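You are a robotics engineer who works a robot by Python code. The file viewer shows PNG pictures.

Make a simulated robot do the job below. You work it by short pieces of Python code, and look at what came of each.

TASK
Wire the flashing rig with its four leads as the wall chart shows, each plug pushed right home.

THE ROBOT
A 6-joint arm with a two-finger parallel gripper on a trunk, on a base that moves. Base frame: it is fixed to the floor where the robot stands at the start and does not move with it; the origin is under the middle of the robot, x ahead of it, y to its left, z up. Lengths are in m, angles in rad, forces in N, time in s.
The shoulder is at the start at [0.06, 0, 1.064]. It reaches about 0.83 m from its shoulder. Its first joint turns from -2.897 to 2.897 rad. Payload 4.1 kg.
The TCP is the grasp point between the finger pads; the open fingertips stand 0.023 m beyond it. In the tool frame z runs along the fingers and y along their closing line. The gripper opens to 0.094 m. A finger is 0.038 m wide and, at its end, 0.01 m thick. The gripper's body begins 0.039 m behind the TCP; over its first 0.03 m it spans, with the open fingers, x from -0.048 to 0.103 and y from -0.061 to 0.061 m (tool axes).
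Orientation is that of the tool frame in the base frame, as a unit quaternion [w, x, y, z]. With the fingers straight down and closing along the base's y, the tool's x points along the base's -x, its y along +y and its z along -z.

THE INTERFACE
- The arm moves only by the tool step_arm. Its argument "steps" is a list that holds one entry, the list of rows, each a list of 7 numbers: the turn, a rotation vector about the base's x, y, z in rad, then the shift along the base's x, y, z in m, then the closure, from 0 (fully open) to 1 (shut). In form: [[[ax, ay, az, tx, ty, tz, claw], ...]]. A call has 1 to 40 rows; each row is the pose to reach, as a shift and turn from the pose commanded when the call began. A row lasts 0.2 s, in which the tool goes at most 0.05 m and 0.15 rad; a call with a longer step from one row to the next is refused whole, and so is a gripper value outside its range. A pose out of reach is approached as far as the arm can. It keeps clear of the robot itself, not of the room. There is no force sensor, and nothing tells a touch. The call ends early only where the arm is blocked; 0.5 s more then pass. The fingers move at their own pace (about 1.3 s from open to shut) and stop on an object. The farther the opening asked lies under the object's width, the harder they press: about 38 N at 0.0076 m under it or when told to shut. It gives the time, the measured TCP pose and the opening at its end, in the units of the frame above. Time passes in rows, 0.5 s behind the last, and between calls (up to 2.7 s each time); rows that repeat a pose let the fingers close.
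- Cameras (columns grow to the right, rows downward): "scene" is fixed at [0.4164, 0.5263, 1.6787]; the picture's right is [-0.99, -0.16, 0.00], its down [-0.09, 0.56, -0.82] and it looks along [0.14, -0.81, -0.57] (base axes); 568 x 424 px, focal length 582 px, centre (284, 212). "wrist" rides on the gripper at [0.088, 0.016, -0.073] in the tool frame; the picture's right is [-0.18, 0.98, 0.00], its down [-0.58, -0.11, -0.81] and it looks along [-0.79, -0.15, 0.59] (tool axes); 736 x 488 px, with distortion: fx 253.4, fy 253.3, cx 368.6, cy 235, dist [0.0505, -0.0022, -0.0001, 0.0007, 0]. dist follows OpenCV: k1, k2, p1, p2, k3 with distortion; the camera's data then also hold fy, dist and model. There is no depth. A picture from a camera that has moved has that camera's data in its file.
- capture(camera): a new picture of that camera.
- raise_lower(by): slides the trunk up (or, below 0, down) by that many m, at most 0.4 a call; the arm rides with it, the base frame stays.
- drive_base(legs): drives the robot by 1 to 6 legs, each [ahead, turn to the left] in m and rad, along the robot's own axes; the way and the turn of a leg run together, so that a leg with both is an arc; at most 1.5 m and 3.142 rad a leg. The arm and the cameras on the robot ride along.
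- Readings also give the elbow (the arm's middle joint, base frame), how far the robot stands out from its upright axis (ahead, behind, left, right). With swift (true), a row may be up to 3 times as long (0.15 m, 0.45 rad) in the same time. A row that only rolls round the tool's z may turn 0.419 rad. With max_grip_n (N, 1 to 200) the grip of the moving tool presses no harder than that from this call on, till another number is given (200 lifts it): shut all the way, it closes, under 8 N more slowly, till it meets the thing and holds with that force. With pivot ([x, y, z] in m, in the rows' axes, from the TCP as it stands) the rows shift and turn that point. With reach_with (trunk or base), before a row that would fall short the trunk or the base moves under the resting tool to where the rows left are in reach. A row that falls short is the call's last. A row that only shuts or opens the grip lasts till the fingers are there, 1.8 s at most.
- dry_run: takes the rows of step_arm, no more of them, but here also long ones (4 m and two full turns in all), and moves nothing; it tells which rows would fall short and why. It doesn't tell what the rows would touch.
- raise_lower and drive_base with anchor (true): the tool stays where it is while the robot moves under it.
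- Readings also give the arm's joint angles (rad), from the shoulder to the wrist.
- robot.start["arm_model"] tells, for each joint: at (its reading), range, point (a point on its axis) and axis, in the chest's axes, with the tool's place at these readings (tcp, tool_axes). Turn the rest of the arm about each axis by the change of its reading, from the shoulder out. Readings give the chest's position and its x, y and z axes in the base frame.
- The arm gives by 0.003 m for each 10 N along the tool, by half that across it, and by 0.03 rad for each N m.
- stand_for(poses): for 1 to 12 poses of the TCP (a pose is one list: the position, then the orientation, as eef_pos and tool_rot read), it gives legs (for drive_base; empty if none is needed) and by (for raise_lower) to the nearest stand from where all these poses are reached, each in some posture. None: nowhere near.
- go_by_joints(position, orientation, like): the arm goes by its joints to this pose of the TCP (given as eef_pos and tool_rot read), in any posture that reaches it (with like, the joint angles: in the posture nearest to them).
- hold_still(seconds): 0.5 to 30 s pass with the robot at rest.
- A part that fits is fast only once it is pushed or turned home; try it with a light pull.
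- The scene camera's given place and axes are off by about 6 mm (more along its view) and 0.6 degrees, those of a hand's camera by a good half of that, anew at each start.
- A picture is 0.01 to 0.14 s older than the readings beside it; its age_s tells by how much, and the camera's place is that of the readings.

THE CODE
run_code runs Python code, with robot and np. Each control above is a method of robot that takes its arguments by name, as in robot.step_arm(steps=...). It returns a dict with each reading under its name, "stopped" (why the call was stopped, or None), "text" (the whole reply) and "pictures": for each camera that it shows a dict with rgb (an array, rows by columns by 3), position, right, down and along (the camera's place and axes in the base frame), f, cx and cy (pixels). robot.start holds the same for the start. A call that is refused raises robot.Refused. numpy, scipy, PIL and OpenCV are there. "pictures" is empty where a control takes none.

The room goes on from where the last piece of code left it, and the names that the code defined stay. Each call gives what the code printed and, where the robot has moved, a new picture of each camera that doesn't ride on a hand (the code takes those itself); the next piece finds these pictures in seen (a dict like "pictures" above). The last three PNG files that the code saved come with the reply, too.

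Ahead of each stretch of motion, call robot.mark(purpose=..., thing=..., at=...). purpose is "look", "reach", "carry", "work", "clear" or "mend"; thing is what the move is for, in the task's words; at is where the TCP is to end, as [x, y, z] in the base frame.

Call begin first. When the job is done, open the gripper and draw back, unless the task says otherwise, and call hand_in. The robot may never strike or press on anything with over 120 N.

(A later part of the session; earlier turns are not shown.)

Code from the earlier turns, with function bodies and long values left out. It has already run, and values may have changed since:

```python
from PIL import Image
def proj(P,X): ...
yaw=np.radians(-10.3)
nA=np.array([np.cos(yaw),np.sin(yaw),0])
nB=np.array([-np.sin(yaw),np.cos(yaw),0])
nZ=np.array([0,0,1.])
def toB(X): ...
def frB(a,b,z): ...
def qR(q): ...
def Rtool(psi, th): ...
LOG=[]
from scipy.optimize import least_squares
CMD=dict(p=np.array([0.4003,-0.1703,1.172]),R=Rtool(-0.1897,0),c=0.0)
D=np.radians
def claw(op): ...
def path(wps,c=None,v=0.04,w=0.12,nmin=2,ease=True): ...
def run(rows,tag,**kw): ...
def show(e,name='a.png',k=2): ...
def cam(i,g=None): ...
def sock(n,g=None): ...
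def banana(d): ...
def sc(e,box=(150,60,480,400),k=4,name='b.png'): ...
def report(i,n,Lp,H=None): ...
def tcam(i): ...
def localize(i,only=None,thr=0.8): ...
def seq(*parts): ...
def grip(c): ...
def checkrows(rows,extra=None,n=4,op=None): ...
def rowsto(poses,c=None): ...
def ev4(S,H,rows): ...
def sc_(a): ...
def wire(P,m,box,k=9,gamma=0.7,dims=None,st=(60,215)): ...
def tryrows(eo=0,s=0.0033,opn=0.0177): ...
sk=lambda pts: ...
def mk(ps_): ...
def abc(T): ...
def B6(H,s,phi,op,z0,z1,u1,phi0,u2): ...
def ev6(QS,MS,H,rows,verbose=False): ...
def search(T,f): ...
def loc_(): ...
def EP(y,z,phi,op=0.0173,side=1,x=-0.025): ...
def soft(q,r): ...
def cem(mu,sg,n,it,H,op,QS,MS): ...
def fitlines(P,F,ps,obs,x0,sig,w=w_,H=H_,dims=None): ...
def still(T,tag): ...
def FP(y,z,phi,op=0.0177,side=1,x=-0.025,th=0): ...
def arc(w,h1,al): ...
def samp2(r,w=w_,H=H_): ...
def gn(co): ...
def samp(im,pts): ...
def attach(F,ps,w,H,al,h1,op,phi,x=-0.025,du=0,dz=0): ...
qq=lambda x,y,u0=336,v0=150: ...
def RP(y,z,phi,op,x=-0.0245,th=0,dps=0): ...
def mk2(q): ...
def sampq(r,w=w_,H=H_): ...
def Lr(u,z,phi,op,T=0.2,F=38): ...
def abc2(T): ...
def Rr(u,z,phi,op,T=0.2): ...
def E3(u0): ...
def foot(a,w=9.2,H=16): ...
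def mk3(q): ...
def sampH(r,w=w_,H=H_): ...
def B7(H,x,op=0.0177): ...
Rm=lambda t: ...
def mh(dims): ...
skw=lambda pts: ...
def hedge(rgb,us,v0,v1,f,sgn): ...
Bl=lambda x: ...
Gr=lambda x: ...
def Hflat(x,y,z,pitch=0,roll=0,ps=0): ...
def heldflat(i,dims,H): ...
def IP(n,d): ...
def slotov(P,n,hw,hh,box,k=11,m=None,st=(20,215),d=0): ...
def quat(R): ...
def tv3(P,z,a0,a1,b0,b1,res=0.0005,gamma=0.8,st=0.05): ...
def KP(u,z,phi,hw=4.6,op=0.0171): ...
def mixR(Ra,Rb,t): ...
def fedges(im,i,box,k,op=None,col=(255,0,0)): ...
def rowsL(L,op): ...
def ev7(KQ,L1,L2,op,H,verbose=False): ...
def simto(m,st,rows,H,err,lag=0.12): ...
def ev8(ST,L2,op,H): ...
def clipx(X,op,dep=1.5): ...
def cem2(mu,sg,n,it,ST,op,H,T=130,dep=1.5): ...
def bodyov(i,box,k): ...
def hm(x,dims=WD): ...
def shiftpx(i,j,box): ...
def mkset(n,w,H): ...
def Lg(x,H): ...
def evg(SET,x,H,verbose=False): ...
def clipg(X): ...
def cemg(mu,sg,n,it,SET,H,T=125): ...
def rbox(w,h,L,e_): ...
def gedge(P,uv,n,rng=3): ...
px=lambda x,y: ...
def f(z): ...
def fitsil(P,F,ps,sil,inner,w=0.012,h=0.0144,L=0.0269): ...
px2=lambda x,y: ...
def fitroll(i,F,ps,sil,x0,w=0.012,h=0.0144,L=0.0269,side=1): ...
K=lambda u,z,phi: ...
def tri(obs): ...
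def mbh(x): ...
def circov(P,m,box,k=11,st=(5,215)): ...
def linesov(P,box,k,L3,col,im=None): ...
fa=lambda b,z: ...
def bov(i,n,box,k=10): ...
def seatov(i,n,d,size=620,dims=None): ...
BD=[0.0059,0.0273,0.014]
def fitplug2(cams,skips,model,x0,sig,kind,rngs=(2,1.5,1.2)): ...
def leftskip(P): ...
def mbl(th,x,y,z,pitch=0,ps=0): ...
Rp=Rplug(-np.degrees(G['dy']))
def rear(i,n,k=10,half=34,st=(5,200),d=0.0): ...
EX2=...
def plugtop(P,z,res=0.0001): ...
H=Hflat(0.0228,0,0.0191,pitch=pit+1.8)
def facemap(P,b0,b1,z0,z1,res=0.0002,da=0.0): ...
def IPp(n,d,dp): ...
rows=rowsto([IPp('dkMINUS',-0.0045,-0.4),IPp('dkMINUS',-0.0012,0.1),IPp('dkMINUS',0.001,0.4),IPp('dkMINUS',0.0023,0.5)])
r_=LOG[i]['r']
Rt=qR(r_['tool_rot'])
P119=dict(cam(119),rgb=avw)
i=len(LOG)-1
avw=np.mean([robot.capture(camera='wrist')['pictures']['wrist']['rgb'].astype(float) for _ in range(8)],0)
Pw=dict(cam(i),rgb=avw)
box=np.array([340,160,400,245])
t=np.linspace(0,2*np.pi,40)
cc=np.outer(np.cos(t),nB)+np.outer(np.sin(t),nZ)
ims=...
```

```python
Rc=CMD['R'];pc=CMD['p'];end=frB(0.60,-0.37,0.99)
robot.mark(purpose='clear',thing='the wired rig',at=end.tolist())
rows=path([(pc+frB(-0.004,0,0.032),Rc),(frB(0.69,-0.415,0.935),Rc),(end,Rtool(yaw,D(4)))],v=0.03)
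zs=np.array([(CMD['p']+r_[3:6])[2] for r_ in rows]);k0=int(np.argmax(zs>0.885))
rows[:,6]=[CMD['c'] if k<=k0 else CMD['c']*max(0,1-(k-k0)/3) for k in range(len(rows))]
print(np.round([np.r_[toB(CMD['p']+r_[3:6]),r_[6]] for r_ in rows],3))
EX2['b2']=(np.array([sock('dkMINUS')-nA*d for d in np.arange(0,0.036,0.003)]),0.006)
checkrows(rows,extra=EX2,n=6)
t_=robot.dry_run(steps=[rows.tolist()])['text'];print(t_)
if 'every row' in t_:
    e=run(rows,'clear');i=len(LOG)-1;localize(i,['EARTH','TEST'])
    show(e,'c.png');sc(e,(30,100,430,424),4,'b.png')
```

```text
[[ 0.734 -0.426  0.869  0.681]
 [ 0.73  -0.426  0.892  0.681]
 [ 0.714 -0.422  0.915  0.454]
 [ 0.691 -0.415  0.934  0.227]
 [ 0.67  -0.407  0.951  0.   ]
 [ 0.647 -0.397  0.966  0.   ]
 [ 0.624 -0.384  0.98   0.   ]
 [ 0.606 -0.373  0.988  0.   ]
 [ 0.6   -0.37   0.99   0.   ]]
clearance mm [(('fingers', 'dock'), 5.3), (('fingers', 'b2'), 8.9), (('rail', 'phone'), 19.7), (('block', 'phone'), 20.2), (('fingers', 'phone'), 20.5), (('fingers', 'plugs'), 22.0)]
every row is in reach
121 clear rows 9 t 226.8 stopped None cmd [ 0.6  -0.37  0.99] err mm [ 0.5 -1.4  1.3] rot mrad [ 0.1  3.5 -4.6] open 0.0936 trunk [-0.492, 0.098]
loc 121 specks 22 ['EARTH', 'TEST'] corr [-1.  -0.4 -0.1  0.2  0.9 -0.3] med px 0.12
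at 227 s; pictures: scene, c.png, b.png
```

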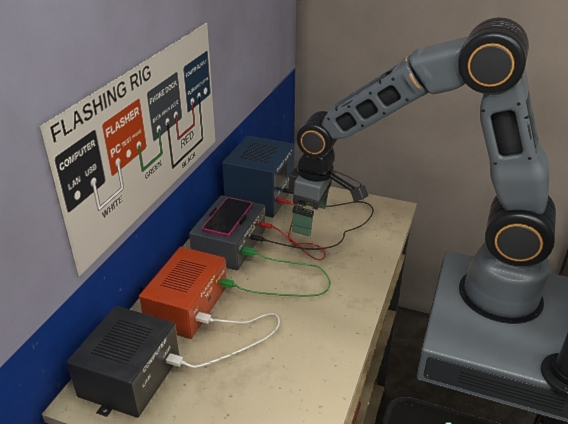

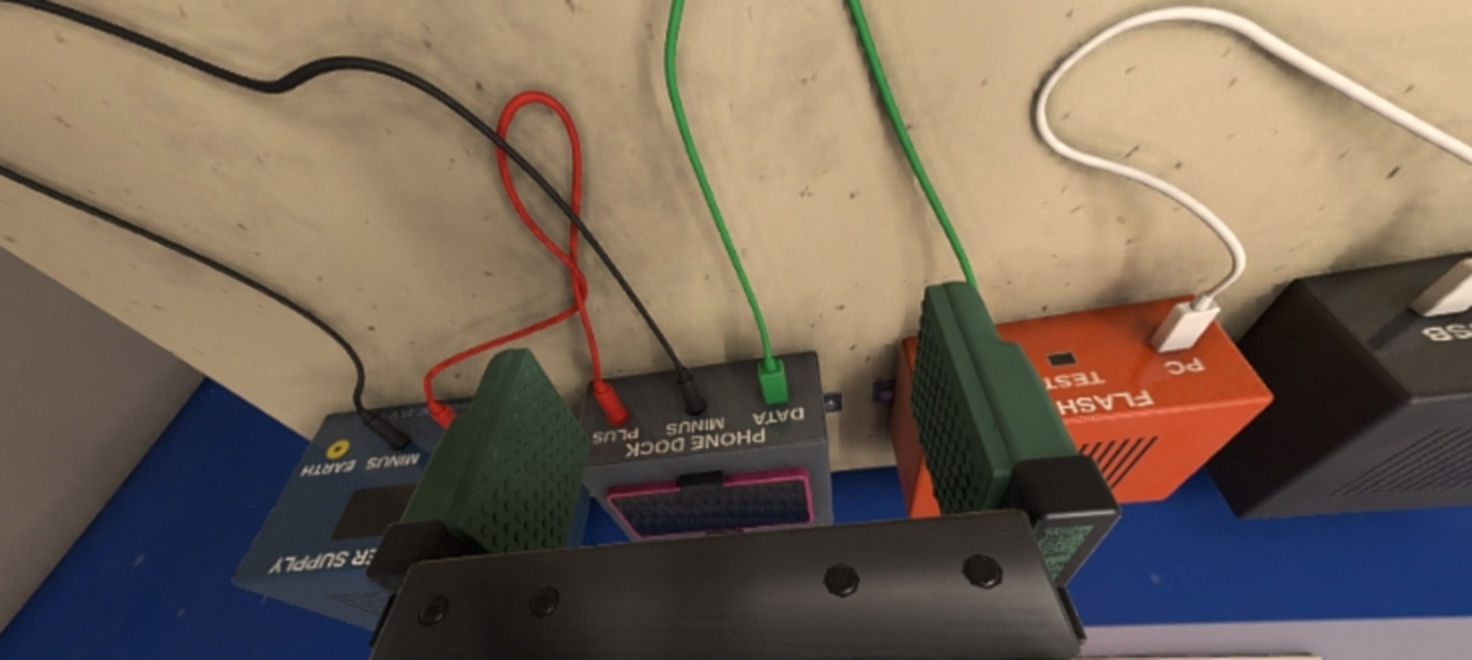

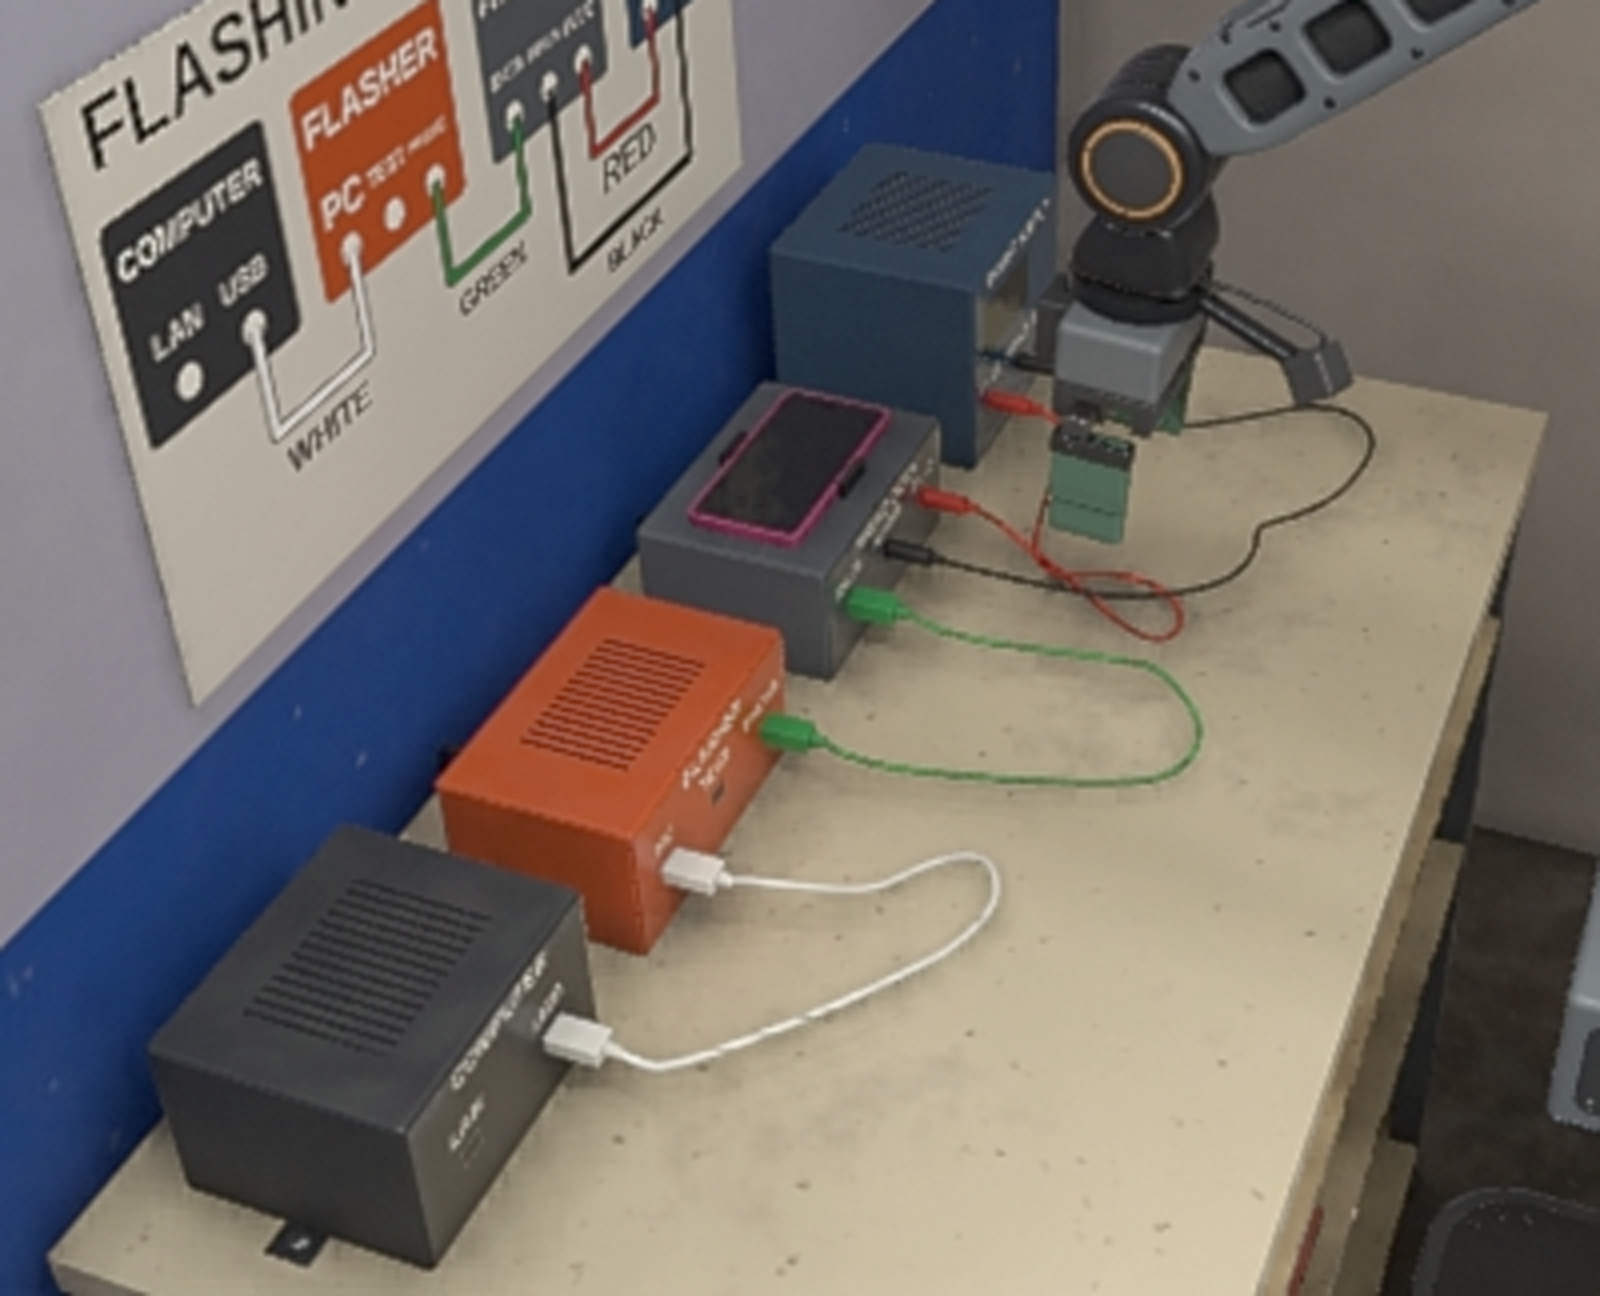

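```python
avs=np.mean([robot.capture(camera='scene')['pictures']['scene']['rgb'].astype(float) for _ in range(6)],0)
avw=np.mean([robot.capture(camera='wrist')['pictures']['wrist']['rgb'].astype(float) for _ in range(8)],0)
Ps=cam('S')
def shiftS(A,B,c,h=7):
    u,v=map(int,np.round(c));a=A[v-h:v+h+1,u-h:u+h+1].astype(np.float32)
    yy,xx=np.mgrid[v-h:v+h+1,u-h:u+h+1].astype(np.float32)
    from scipy.ndimage import map_coordinates
    def f(x): return (np.stack([map_coordinates(B[...,k].astype(float),[yy+x[1],xx+x[0]],order=3) for k in range(3)],-1)*x[2]+x[3]-a).ravel()
    s_=least_squares(f,[0.01,0.01,1,0],diff_step=None,loss='soft_l1',f_scale=4);return np.round(s_.x[:2],2),round(float(np.std(s_.fun)),1)
for n in('USB','PC','PHONE','DATA','dkPLUS'):
    c_=proj(Ps,[sock(n)-nA*0.016]).ravel()
    print(n,[(j,*shiftS(LOG[j]['S']['rgb'],avs,c_,6)) for j in(90,97,101)])
Pw=dict(cam(121),rgb=avw);ims=[]
for n,st_ in(('USB',(5,230)),('PC',(5,230)),('DATA',(5,200)),('dkMINUS',(3,110)),('dkPLUS',(5,200)),('psMINUS',(3,110))):
    c_=proj(Pw,[sock(n)-nA*0.012]).ravel();hh=20;u0=int(min(max(c_[0]-hh,0),736-2*hh));v0=int(c_[1]-hh);box=np.array([u0,v0,u0+2*hh,v0+2*hh])
    ims.append(wire(Pw,None,box,k=13,st=st_)[::-1,::-1])
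Image.fromarray(np.concatenate([np.concatenate(ims[:3],1),np.concatenate(ims[3:],1)],0)).save('a.png')
ims=[]
for n,st_ in(('dkMINUS',(3,110)),('dkPLUS',(5,200)),('psMINUS',(3,110))):
    c_=proj(Pw,[sock(n)-nA*0.012]).ravel();hh=18;box=np.array([int(c_[0]-hh),int(c_[1]-hh),int(c_[0]-hh)+2*hh,int(c_[1]-hh)+2*hh])
    im=circov(Pw,([banana(BD)[0]],Rp,sock(n)),box,k=15,st=st_);linesov(Pw,box,15,[sock(n)+0.0082*cc],(255,255,0),im);ims.append(im)
Image.fromarray(np.concatenate(ims,1)).save('b.png')
```

```text
USB [(90, array([ 0.05, -0.  ]), 2.0), (97, array([0.05, 0.  ]), 2.0), (101, array([0.02, 0.01]), 6.4)]
PC [(90, array([-0.01,  0.02]), 2.5), (97, array([-0.  ,  0.03]), 2.5), (101, array([0.02, 0.01]), 2.2)]
PHONE [(90, array([0.01, 0.01]), 1.4), (97, array([0.01, 0.01]), 1.4), (101, array([0.01, 0.01]), 1.4)]
DATA [(90, array([-0.26,  0.09]), 7.4), (97, array([0.1 , 0.23]), 6.8), (101, array([0.11, 0.22]), 7.2)]
dkPLUS [(90, array([-0.12, -1.01]), 25.9), (97, array([ 3.67, -1.44]), 9.4), (101, array([-0.07, -0.04]), 5.2)]
at 227 s; pictures: a.png, b.png
```

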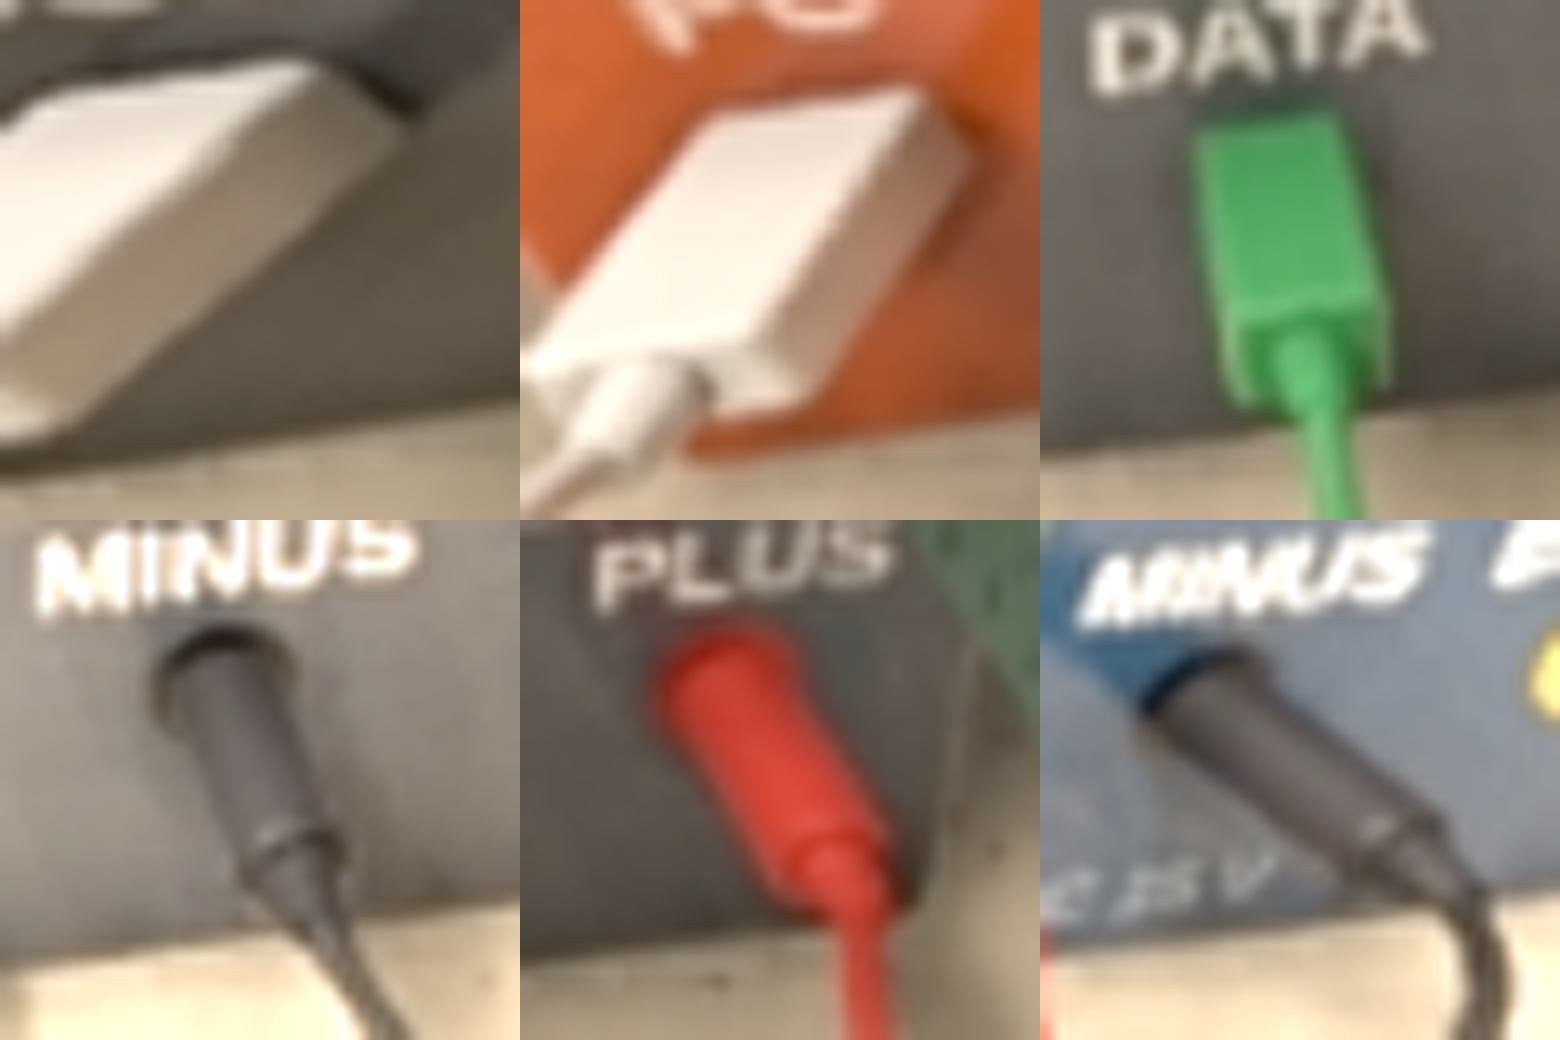

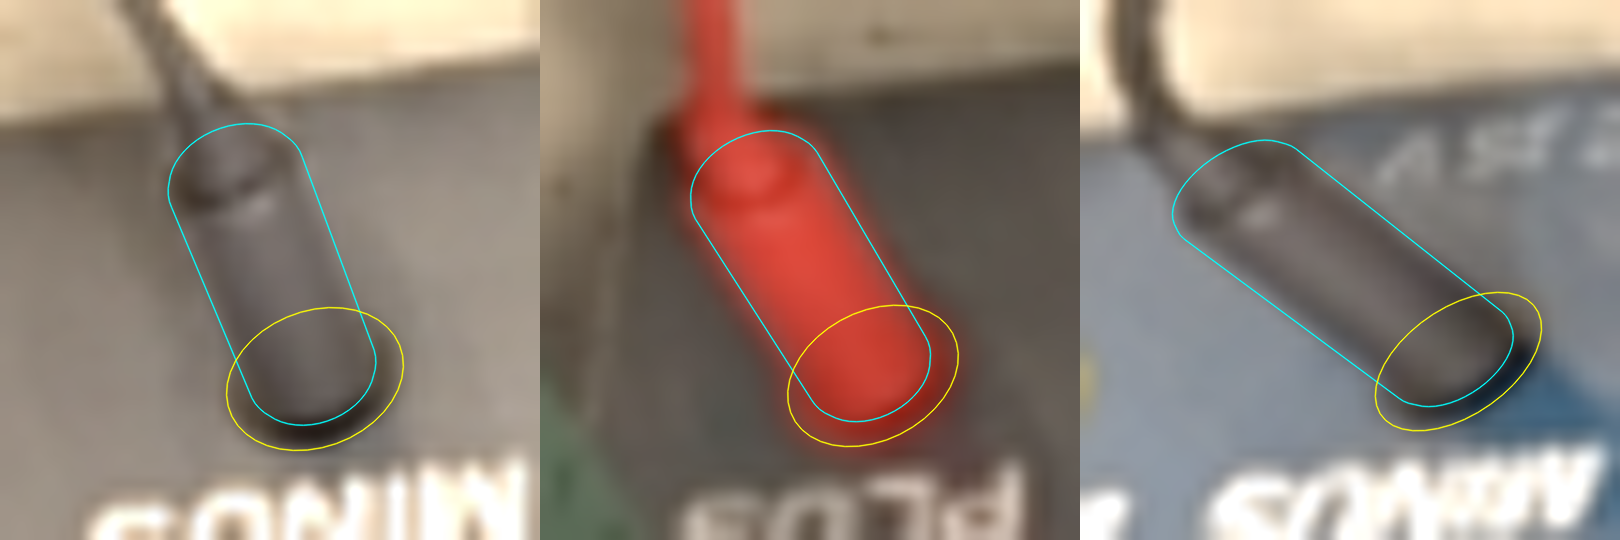

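```python
c_=proj(Ps,[sock('DATA')-nA*0.014]).ravel()
for a_,b_ in((102,107),(102,111),(103,107),(101,110)): print(a_,b_,shiftS(LOG[a_]['S']['rgb'],LOG[b_]['S']['rgb'],c_,5))
ims=[(255*np.clip(facemap(P_,-0.40,-0.335,0.81,0.872,res=0.00015)/190.,0,1)**0.8).astype(np.uint8) for P_ in(cam(95),cam(120),Pw)]
Image.fromarray(np.concatenate(ims,1)).save('a.png')
```

```text
102 107 (array([-0.01,  0.04]), 1.4)
102 111 (array([ 0.03, -0.  ]), 2.4)
103 107 (array([-0.05,  0.05]), 2.2)
101 110 (array([-0.01, -0.03]), 2.0)
at 227 s; pictures: a.png
```

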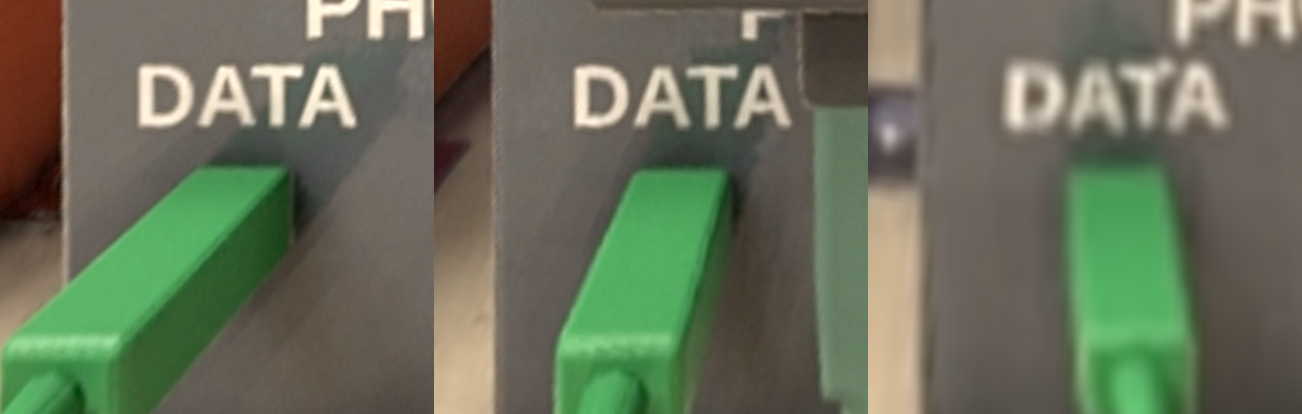

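Request:
hand_in()

```text
Handed in.
```

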